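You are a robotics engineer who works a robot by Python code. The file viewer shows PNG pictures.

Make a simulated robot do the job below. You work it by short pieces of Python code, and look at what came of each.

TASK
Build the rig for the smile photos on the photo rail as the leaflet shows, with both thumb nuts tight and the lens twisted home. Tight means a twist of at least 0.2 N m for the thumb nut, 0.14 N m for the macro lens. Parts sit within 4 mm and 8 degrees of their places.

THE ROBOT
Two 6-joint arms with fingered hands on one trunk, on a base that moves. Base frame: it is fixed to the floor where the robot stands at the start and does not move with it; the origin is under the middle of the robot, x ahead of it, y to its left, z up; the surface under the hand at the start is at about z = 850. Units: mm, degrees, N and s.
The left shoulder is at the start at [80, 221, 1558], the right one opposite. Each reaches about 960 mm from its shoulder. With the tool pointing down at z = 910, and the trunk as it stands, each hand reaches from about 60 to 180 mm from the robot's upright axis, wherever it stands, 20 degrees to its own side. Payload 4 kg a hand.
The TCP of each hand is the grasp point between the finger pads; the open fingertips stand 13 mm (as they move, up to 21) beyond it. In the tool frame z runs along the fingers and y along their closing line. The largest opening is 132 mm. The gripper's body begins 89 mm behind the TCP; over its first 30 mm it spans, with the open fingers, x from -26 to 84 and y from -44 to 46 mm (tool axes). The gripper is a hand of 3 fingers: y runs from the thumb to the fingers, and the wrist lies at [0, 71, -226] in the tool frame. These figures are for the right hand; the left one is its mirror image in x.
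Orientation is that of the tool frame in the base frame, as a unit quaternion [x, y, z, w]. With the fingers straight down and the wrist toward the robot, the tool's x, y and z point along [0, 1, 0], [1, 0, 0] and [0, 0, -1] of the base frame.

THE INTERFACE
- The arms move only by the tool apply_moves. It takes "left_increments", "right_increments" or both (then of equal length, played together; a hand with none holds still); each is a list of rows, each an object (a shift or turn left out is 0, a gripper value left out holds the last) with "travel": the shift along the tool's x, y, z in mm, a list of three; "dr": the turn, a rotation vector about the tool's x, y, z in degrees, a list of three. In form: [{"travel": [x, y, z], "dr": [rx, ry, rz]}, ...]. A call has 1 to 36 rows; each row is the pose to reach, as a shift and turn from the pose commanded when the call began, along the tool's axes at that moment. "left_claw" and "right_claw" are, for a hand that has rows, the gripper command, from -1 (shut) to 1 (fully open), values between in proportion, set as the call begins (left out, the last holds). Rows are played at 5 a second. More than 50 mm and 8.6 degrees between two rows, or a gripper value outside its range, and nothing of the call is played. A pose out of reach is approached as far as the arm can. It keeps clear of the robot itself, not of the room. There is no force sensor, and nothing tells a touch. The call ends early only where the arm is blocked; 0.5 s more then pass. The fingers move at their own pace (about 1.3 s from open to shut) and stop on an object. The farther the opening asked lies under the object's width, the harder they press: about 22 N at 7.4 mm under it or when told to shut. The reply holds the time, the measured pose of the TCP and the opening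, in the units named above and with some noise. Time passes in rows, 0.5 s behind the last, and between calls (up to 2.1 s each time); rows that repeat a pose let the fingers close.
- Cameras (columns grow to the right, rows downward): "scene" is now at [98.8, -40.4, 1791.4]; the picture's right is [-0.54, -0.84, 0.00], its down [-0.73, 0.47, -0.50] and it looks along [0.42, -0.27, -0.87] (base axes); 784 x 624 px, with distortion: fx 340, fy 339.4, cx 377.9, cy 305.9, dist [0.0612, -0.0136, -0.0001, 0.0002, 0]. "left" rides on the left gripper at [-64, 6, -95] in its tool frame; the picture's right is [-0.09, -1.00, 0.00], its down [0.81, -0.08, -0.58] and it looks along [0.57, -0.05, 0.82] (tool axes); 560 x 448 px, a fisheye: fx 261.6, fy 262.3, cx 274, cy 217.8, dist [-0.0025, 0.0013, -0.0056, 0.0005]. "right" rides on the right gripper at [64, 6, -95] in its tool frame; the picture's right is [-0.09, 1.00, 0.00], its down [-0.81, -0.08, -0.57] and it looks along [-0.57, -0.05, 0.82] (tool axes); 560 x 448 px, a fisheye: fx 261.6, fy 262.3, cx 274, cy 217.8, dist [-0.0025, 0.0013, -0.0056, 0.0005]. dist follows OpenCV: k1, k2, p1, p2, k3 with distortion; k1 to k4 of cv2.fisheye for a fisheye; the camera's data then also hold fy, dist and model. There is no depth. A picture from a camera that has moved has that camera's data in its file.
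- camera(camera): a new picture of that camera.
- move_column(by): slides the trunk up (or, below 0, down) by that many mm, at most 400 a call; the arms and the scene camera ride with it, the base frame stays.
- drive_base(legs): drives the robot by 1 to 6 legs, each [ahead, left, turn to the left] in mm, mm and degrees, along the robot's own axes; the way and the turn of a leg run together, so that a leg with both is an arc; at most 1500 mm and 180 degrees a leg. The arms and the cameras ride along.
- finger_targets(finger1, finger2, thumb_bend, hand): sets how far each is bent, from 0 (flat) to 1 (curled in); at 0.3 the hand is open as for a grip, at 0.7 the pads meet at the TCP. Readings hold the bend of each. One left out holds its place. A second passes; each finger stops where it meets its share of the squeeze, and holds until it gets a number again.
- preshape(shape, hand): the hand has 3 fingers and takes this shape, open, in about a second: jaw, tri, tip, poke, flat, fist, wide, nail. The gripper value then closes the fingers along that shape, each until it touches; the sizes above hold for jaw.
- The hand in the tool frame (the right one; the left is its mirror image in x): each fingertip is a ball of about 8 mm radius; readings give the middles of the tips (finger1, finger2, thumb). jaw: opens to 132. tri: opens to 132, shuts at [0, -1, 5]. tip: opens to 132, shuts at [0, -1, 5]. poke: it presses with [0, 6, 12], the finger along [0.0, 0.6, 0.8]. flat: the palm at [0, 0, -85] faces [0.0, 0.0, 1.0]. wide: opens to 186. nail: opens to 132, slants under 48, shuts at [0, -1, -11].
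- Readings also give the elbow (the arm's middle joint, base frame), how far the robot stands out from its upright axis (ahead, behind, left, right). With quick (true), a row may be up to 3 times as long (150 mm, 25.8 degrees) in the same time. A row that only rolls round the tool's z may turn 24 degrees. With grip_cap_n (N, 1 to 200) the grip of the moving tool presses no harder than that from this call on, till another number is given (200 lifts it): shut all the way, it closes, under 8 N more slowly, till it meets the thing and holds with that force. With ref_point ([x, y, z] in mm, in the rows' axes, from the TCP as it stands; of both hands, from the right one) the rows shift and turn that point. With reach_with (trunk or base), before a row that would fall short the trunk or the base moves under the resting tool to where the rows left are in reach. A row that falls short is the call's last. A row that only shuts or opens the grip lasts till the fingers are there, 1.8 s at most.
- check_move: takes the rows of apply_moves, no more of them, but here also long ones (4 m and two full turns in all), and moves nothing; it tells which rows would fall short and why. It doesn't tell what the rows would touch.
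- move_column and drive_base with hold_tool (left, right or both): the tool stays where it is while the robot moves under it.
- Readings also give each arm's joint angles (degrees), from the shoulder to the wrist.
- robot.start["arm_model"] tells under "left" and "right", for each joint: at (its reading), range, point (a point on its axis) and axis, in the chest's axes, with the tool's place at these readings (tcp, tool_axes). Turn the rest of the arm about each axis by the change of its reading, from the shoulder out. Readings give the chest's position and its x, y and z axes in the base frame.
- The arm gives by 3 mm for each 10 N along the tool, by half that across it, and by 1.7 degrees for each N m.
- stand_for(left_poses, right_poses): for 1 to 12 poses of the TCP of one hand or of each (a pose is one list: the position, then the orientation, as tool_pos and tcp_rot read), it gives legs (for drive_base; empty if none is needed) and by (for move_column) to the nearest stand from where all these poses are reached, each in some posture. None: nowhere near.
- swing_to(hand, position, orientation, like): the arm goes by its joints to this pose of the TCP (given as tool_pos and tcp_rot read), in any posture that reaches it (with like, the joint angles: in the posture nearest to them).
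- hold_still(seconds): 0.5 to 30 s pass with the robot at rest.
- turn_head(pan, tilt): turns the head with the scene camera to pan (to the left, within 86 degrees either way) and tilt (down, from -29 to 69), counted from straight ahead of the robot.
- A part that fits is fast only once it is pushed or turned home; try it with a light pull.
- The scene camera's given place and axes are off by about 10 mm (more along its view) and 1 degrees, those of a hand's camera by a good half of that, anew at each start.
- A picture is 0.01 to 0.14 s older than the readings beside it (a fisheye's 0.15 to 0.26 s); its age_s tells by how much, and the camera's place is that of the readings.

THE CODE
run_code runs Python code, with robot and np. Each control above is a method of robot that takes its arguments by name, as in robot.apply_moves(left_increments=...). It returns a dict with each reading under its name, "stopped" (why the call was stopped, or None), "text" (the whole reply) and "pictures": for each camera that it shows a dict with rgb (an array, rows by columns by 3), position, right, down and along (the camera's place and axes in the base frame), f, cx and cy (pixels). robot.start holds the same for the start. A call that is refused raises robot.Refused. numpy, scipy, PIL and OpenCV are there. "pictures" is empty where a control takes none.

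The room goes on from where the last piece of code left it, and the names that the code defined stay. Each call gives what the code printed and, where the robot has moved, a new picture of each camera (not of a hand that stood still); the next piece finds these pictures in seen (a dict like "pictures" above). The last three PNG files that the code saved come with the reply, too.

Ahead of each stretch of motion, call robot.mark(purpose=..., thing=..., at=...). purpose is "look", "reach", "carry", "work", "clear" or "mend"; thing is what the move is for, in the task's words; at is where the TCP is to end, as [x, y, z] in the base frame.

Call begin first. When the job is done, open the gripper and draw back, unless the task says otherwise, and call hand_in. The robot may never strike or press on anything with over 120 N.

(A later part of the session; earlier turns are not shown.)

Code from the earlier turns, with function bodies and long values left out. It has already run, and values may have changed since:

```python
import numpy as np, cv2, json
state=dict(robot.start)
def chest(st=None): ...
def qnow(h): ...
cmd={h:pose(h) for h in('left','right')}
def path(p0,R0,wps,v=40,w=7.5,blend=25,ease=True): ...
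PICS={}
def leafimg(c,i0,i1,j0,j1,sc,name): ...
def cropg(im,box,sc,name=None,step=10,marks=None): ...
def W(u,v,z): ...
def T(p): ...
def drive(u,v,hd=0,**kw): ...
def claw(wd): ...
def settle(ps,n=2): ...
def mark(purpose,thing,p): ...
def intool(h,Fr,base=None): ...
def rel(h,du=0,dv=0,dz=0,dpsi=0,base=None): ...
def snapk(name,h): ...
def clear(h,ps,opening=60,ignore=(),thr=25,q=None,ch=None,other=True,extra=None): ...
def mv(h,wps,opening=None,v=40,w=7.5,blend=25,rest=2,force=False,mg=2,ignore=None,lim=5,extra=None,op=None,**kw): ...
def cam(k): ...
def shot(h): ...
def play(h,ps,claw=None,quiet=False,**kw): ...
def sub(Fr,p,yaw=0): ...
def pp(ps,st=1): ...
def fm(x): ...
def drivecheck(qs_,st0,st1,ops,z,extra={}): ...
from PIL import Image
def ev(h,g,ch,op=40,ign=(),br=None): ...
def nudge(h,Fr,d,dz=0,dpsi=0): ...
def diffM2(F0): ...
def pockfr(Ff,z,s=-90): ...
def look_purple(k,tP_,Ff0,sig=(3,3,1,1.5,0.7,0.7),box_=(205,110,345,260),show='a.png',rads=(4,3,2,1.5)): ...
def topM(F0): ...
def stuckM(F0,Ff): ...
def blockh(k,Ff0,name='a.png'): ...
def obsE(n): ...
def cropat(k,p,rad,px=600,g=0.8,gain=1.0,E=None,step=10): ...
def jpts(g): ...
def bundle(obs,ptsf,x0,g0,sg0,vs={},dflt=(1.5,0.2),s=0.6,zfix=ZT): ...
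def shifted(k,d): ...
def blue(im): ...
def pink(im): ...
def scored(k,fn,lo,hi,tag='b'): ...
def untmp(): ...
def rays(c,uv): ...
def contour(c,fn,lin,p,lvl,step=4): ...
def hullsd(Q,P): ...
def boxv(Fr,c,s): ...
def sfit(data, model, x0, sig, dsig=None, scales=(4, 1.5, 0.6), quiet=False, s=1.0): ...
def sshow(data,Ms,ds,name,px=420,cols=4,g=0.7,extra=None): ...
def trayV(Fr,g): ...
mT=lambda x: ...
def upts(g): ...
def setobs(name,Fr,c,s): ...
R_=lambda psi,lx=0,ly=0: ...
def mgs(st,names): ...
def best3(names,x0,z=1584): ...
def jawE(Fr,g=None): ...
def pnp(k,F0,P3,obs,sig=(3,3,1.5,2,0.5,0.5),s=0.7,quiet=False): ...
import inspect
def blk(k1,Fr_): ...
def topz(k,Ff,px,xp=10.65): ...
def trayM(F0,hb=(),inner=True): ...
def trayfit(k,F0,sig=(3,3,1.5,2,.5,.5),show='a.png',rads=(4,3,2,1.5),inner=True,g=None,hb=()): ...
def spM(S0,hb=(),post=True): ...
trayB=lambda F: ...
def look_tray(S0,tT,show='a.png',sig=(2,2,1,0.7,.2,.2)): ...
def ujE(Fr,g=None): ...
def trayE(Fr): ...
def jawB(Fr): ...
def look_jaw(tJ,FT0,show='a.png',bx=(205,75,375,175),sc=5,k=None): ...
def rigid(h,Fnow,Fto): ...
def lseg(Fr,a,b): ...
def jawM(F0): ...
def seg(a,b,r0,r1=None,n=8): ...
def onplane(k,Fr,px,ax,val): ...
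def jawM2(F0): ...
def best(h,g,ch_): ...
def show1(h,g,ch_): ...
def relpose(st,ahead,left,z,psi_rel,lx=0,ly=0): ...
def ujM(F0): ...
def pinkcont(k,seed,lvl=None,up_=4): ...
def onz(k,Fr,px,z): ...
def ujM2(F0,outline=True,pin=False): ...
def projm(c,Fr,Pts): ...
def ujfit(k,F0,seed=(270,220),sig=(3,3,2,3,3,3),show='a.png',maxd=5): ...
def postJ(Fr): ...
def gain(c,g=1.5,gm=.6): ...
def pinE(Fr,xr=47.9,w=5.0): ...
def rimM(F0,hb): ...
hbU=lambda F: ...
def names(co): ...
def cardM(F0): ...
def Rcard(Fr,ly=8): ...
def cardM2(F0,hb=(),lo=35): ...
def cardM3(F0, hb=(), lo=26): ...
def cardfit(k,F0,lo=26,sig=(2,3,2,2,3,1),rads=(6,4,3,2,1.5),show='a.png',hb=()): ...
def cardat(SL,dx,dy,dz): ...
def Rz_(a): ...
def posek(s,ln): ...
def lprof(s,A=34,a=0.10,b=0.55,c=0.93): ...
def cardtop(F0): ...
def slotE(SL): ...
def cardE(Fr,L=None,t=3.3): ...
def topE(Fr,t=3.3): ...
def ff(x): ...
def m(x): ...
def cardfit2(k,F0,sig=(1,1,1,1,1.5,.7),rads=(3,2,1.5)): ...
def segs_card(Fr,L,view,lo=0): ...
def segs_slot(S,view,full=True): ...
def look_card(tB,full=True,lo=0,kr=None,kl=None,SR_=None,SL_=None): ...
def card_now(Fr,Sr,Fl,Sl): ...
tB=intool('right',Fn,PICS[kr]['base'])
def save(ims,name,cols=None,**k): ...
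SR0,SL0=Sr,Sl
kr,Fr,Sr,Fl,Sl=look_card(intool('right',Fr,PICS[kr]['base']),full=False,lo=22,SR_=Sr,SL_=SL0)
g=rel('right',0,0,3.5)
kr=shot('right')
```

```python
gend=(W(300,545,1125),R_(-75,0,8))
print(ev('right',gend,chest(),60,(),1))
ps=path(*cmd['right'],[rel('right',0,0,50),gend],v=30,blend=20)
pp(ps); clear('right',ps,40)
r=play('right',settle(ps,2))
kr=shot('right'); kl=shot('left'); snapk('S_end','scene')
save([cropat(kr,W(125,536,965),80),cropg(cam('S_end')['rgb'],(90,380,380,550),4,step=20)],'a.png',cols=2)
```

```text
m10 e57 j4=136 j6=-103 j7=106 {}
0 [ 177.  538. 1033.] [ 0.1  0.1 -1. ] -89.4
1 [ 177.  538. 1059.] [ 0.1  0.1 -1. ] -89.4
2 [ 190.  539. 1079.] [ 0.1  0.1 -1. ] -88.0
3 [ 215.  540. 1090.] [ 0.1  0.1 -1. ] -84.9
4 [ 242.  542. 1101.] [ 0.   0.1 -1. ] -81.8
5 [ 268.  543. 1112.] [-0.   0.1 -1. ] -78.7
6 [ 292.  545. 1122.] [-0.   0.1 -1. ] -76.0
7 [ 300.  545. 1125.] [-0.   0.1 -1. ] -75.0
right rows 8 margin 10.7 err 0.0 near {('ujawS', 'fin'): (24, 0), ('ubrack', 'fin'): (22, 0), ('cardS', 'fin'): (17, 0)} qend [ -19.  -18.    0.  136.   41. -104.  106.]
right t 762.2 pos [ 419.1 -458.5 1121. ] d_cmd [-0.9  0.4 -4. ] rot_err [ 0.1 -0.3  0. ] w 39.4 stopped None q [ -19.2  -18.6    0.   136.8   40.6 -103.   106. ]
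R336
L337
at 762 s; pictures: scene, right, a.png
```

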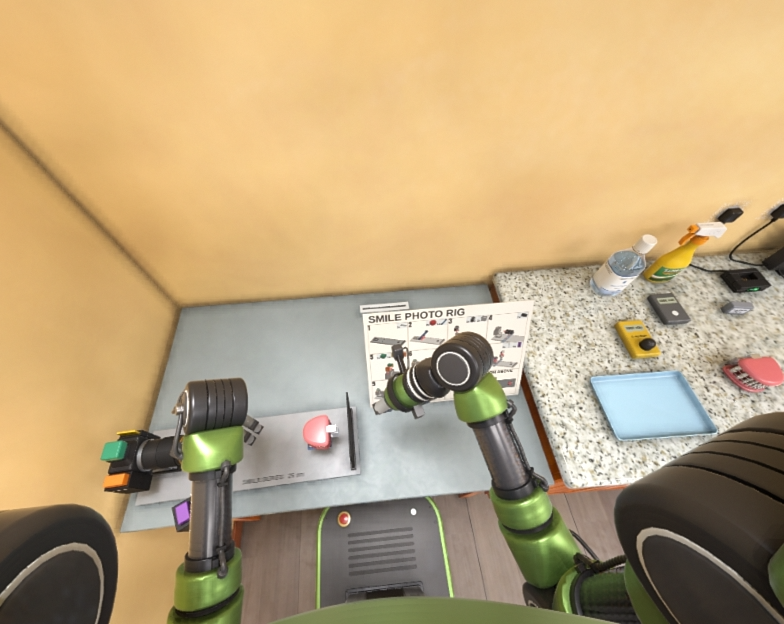

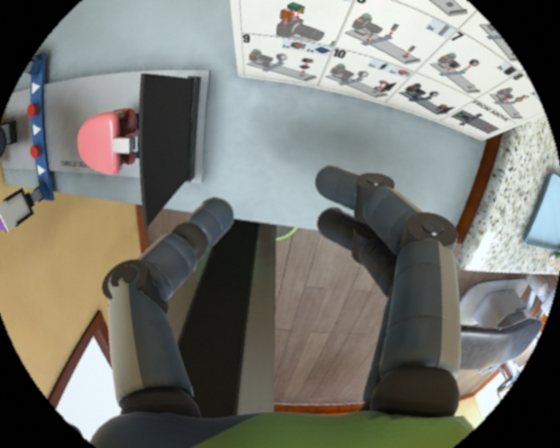

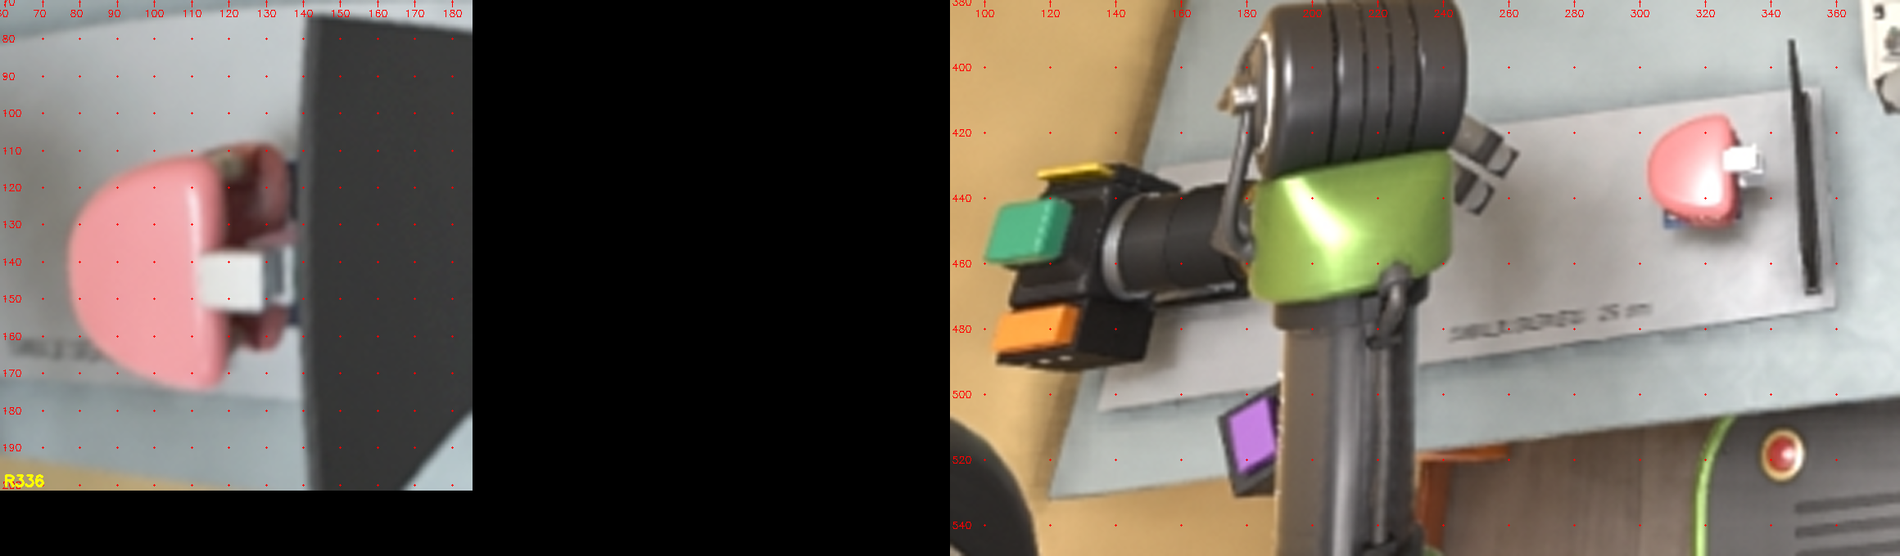

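```python
st=T(np.r_[state['robot x, y, heading'][:2],0]); print(st)
drivecheck({'left':qnow('left'),'right':qnow('right')},(st[0],st[1],0),(st[0],-45,0),{'left':84,'right':40},1586)
mark('clear','photo rig',W(300,272,1121))
r=drive(st[0],-45,0)
kl=shot('left'); kr=shot('right'); snapk('S_fin','scene')
save([cropg(gain(cam(kl),1.1,.85)['rgb'],(100,150,460,400),5,step=50)],'a.png')
save([cropg(cam('S_fin')['rgb'],(130,200,400,400),6,step=50)],'b.png')
```

```text
[231.8 228.3   0. ]
left {}
right {}
ok [-116.3, -208.0, -18.0] [234.3 -43.5   0. ]
left t 764.7 pos [ 269.5  -39.3 1099.2] d_cmd [ 2.1 -2.2 -0.2] rot_err [ 0.   0.1 -0.5] w 82.9 stopped None q [  -0.4  -26.8    0.   138.4  -34.   -89.3 -126. ]
right t 764.7 pos [ 164.  -371.  1123.3] d_cmd [-0.7 -1.8 -1.7] rot_err [-0.  -0.1 -0.4] w 39.4 stopped None q [ -19.2  -18.5    0.   136.8   40.5 -103.   106.1]
L338
R339
at 765 s; pictures: scene, right, left, a.png, b.png
```

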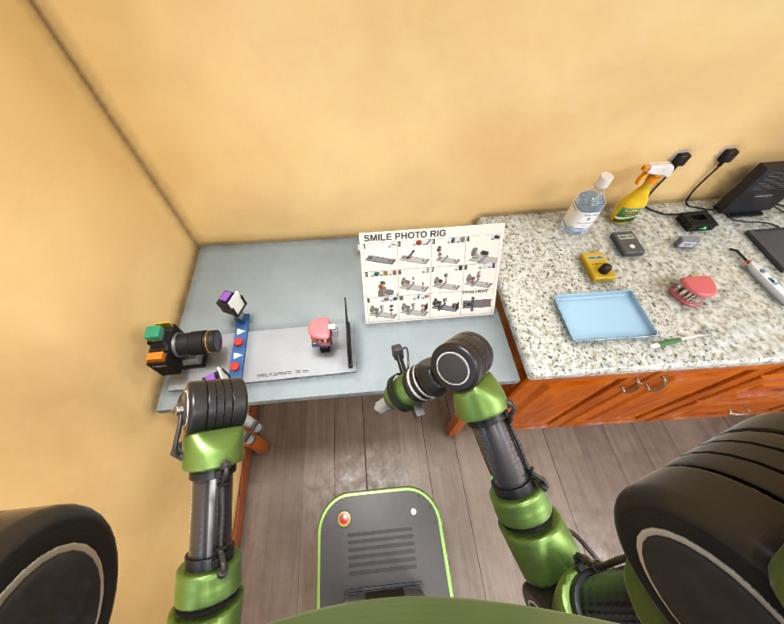

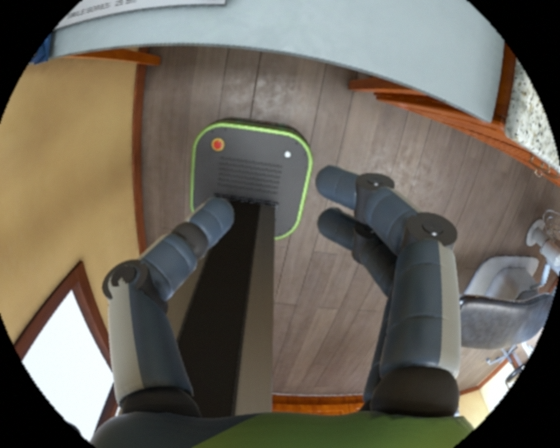

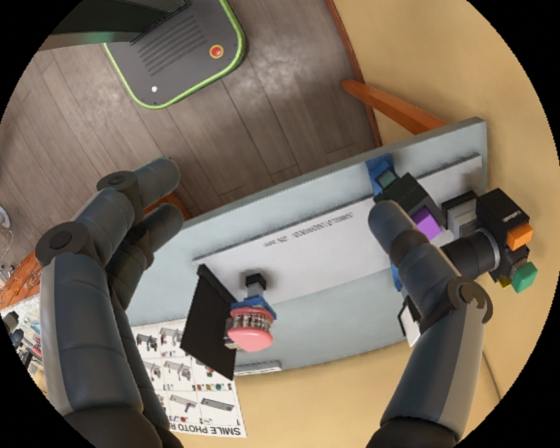

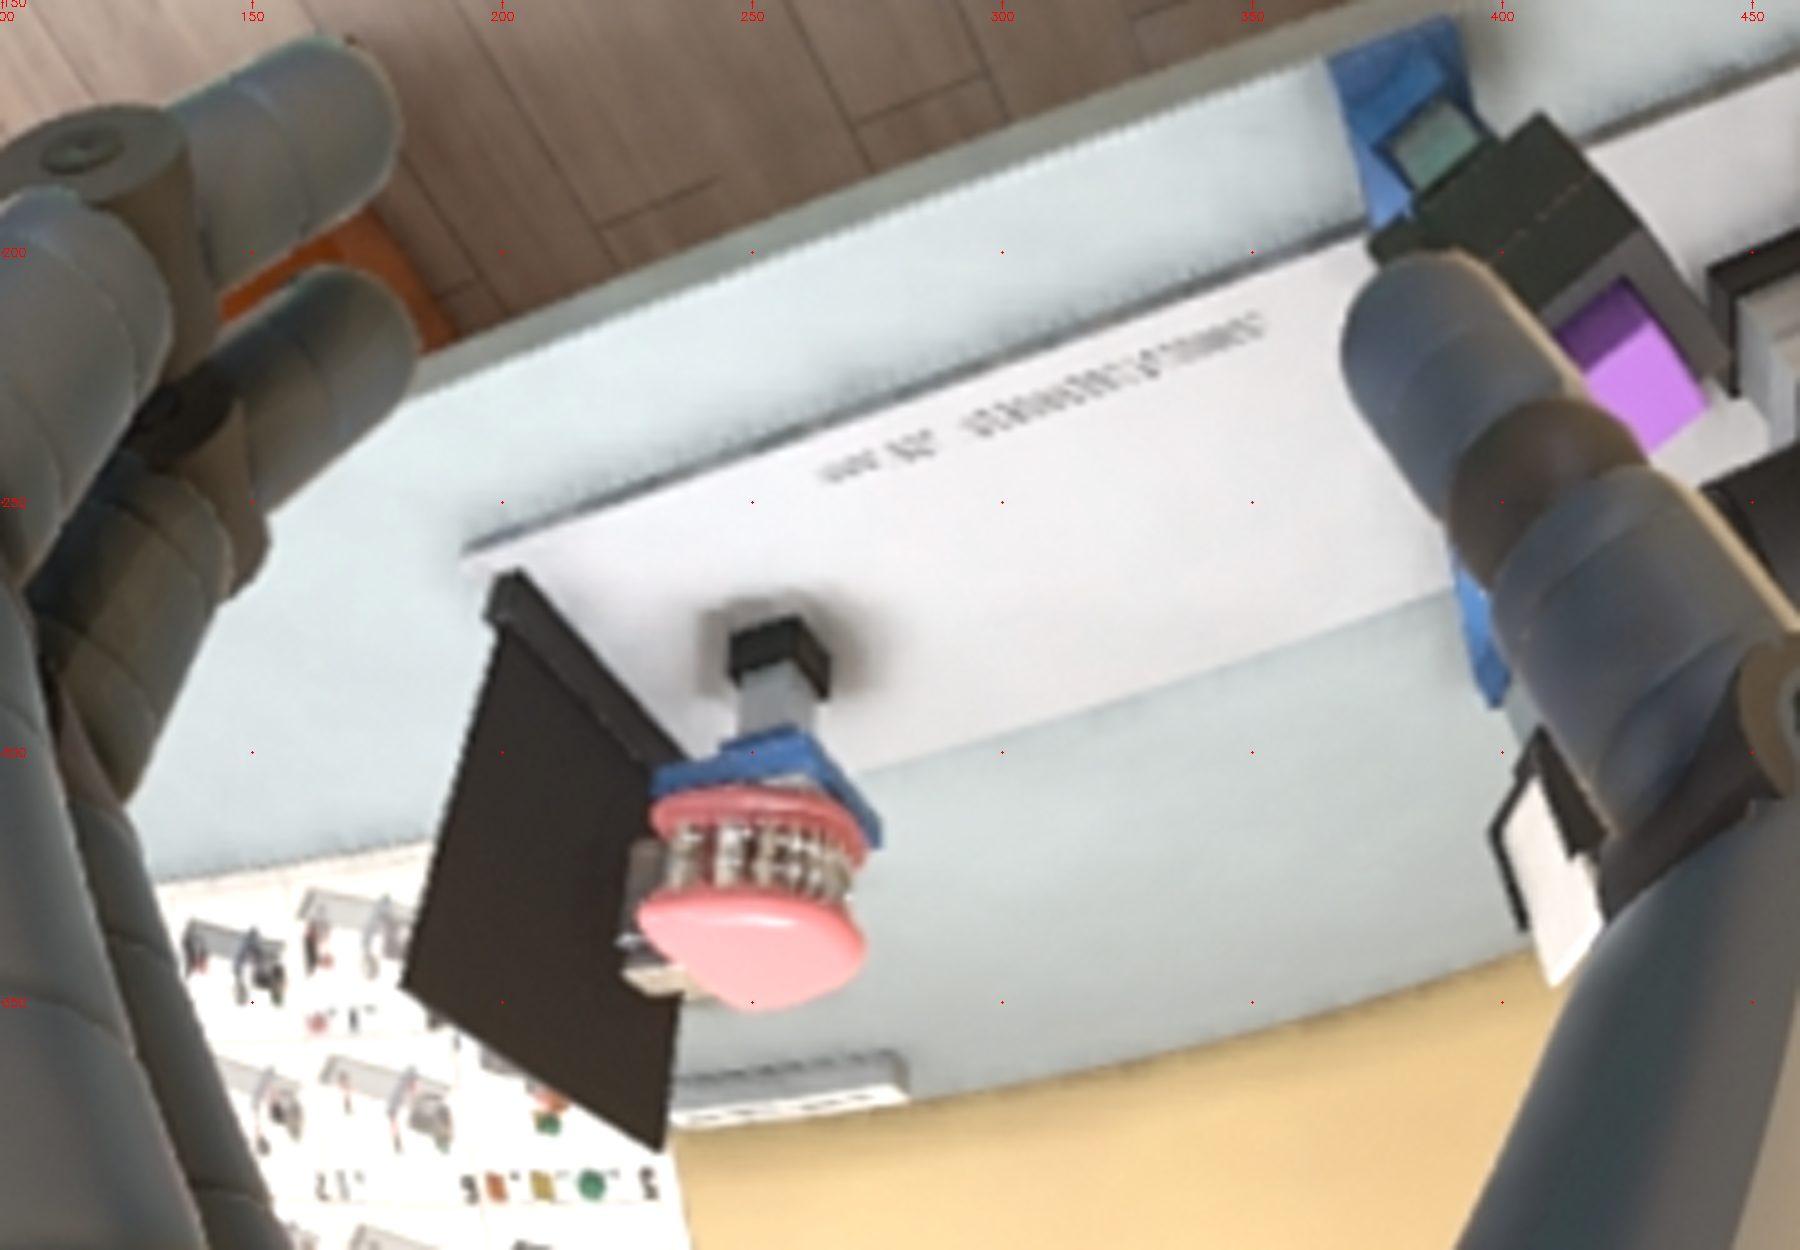

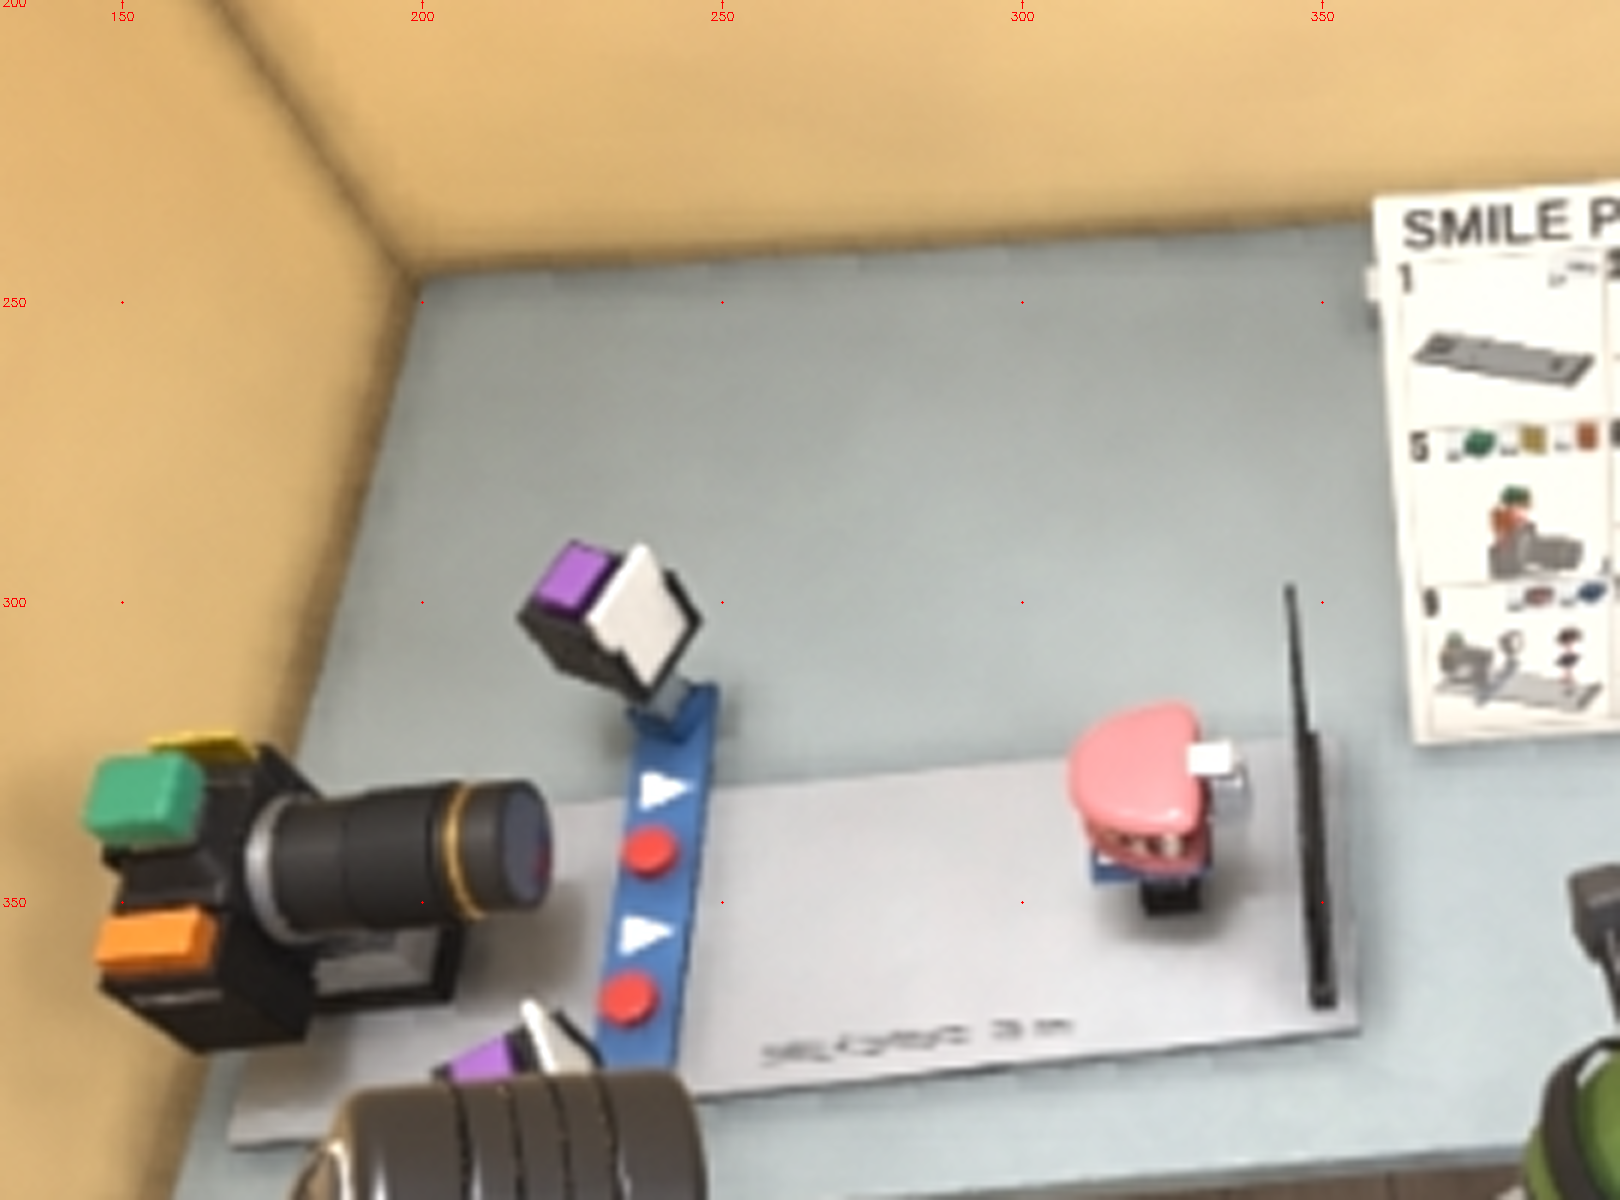

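```python
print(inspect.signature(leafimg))
ims=[]
for kk,b,rot in [('R297',(455,20,560,250),90),('R303',(470,70,560,300),90)]:
    im_=Image.fromarray(cam(kk)['rgb']).crop(b); im_=im_.resize((im_.size[0]*6,im_.size[1]*6),Image.LANCZOS).rotate(rot,expand=True); ims.append(np.array(im_))
save(ims,'a.png',cols=1)
c=cam('R275'); im_=Image.fromarray(c['rgb']).crop((465,100,560,310)); im_=im_.resize((im_.size[0]*7,im_.size[1]*7),Image.LANCZOS).rotate(90,expand=True)
c=cam('R274'); im2=Image.fromarray(c['rgb']).crop((440,60,560,310)); im2=im2.resize((im2.size[0]*6,im2.size[1]*6),Image.LANCZOS).rotate(90,expand=True)
save([np.array(im_),np.array(im2)],'b.png',cols=1)
```

```text
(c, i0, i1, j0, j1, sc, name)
at 765 s; pictures: a.png, b.png
```

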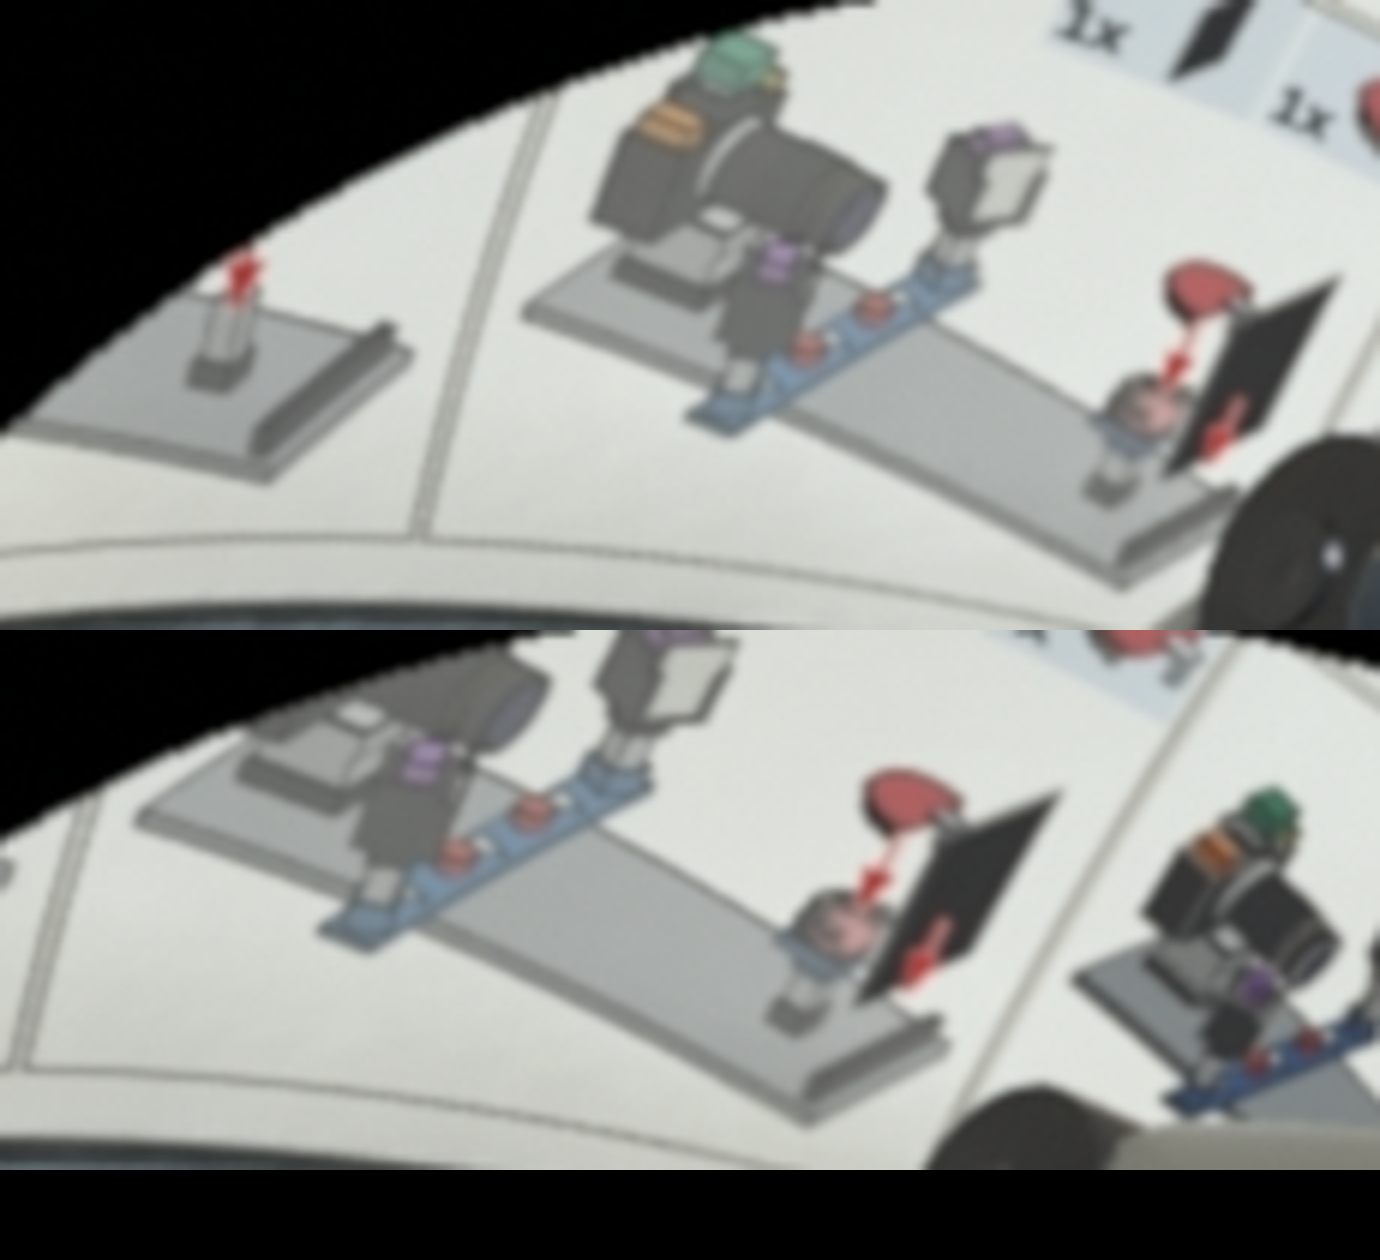

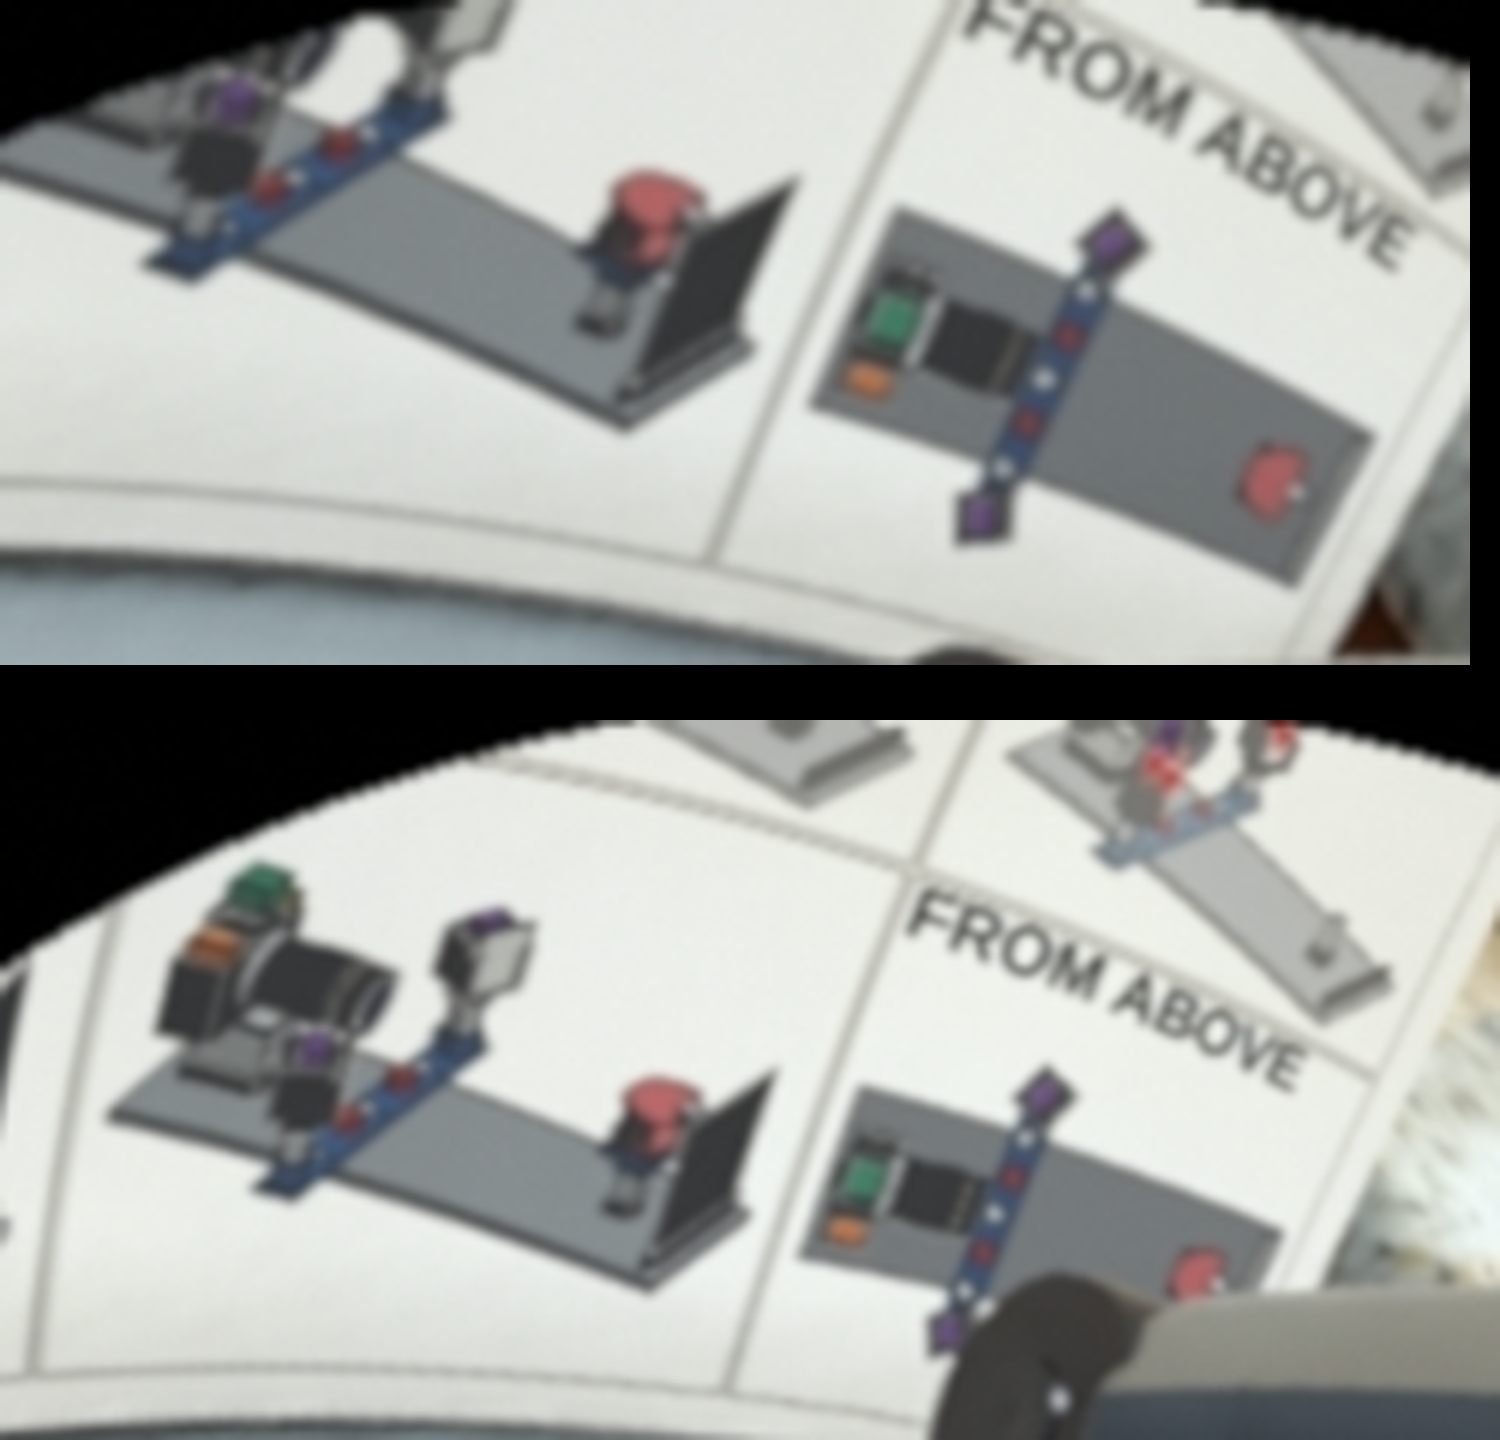

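Request:
hand_in()

```text
Handed in.
```

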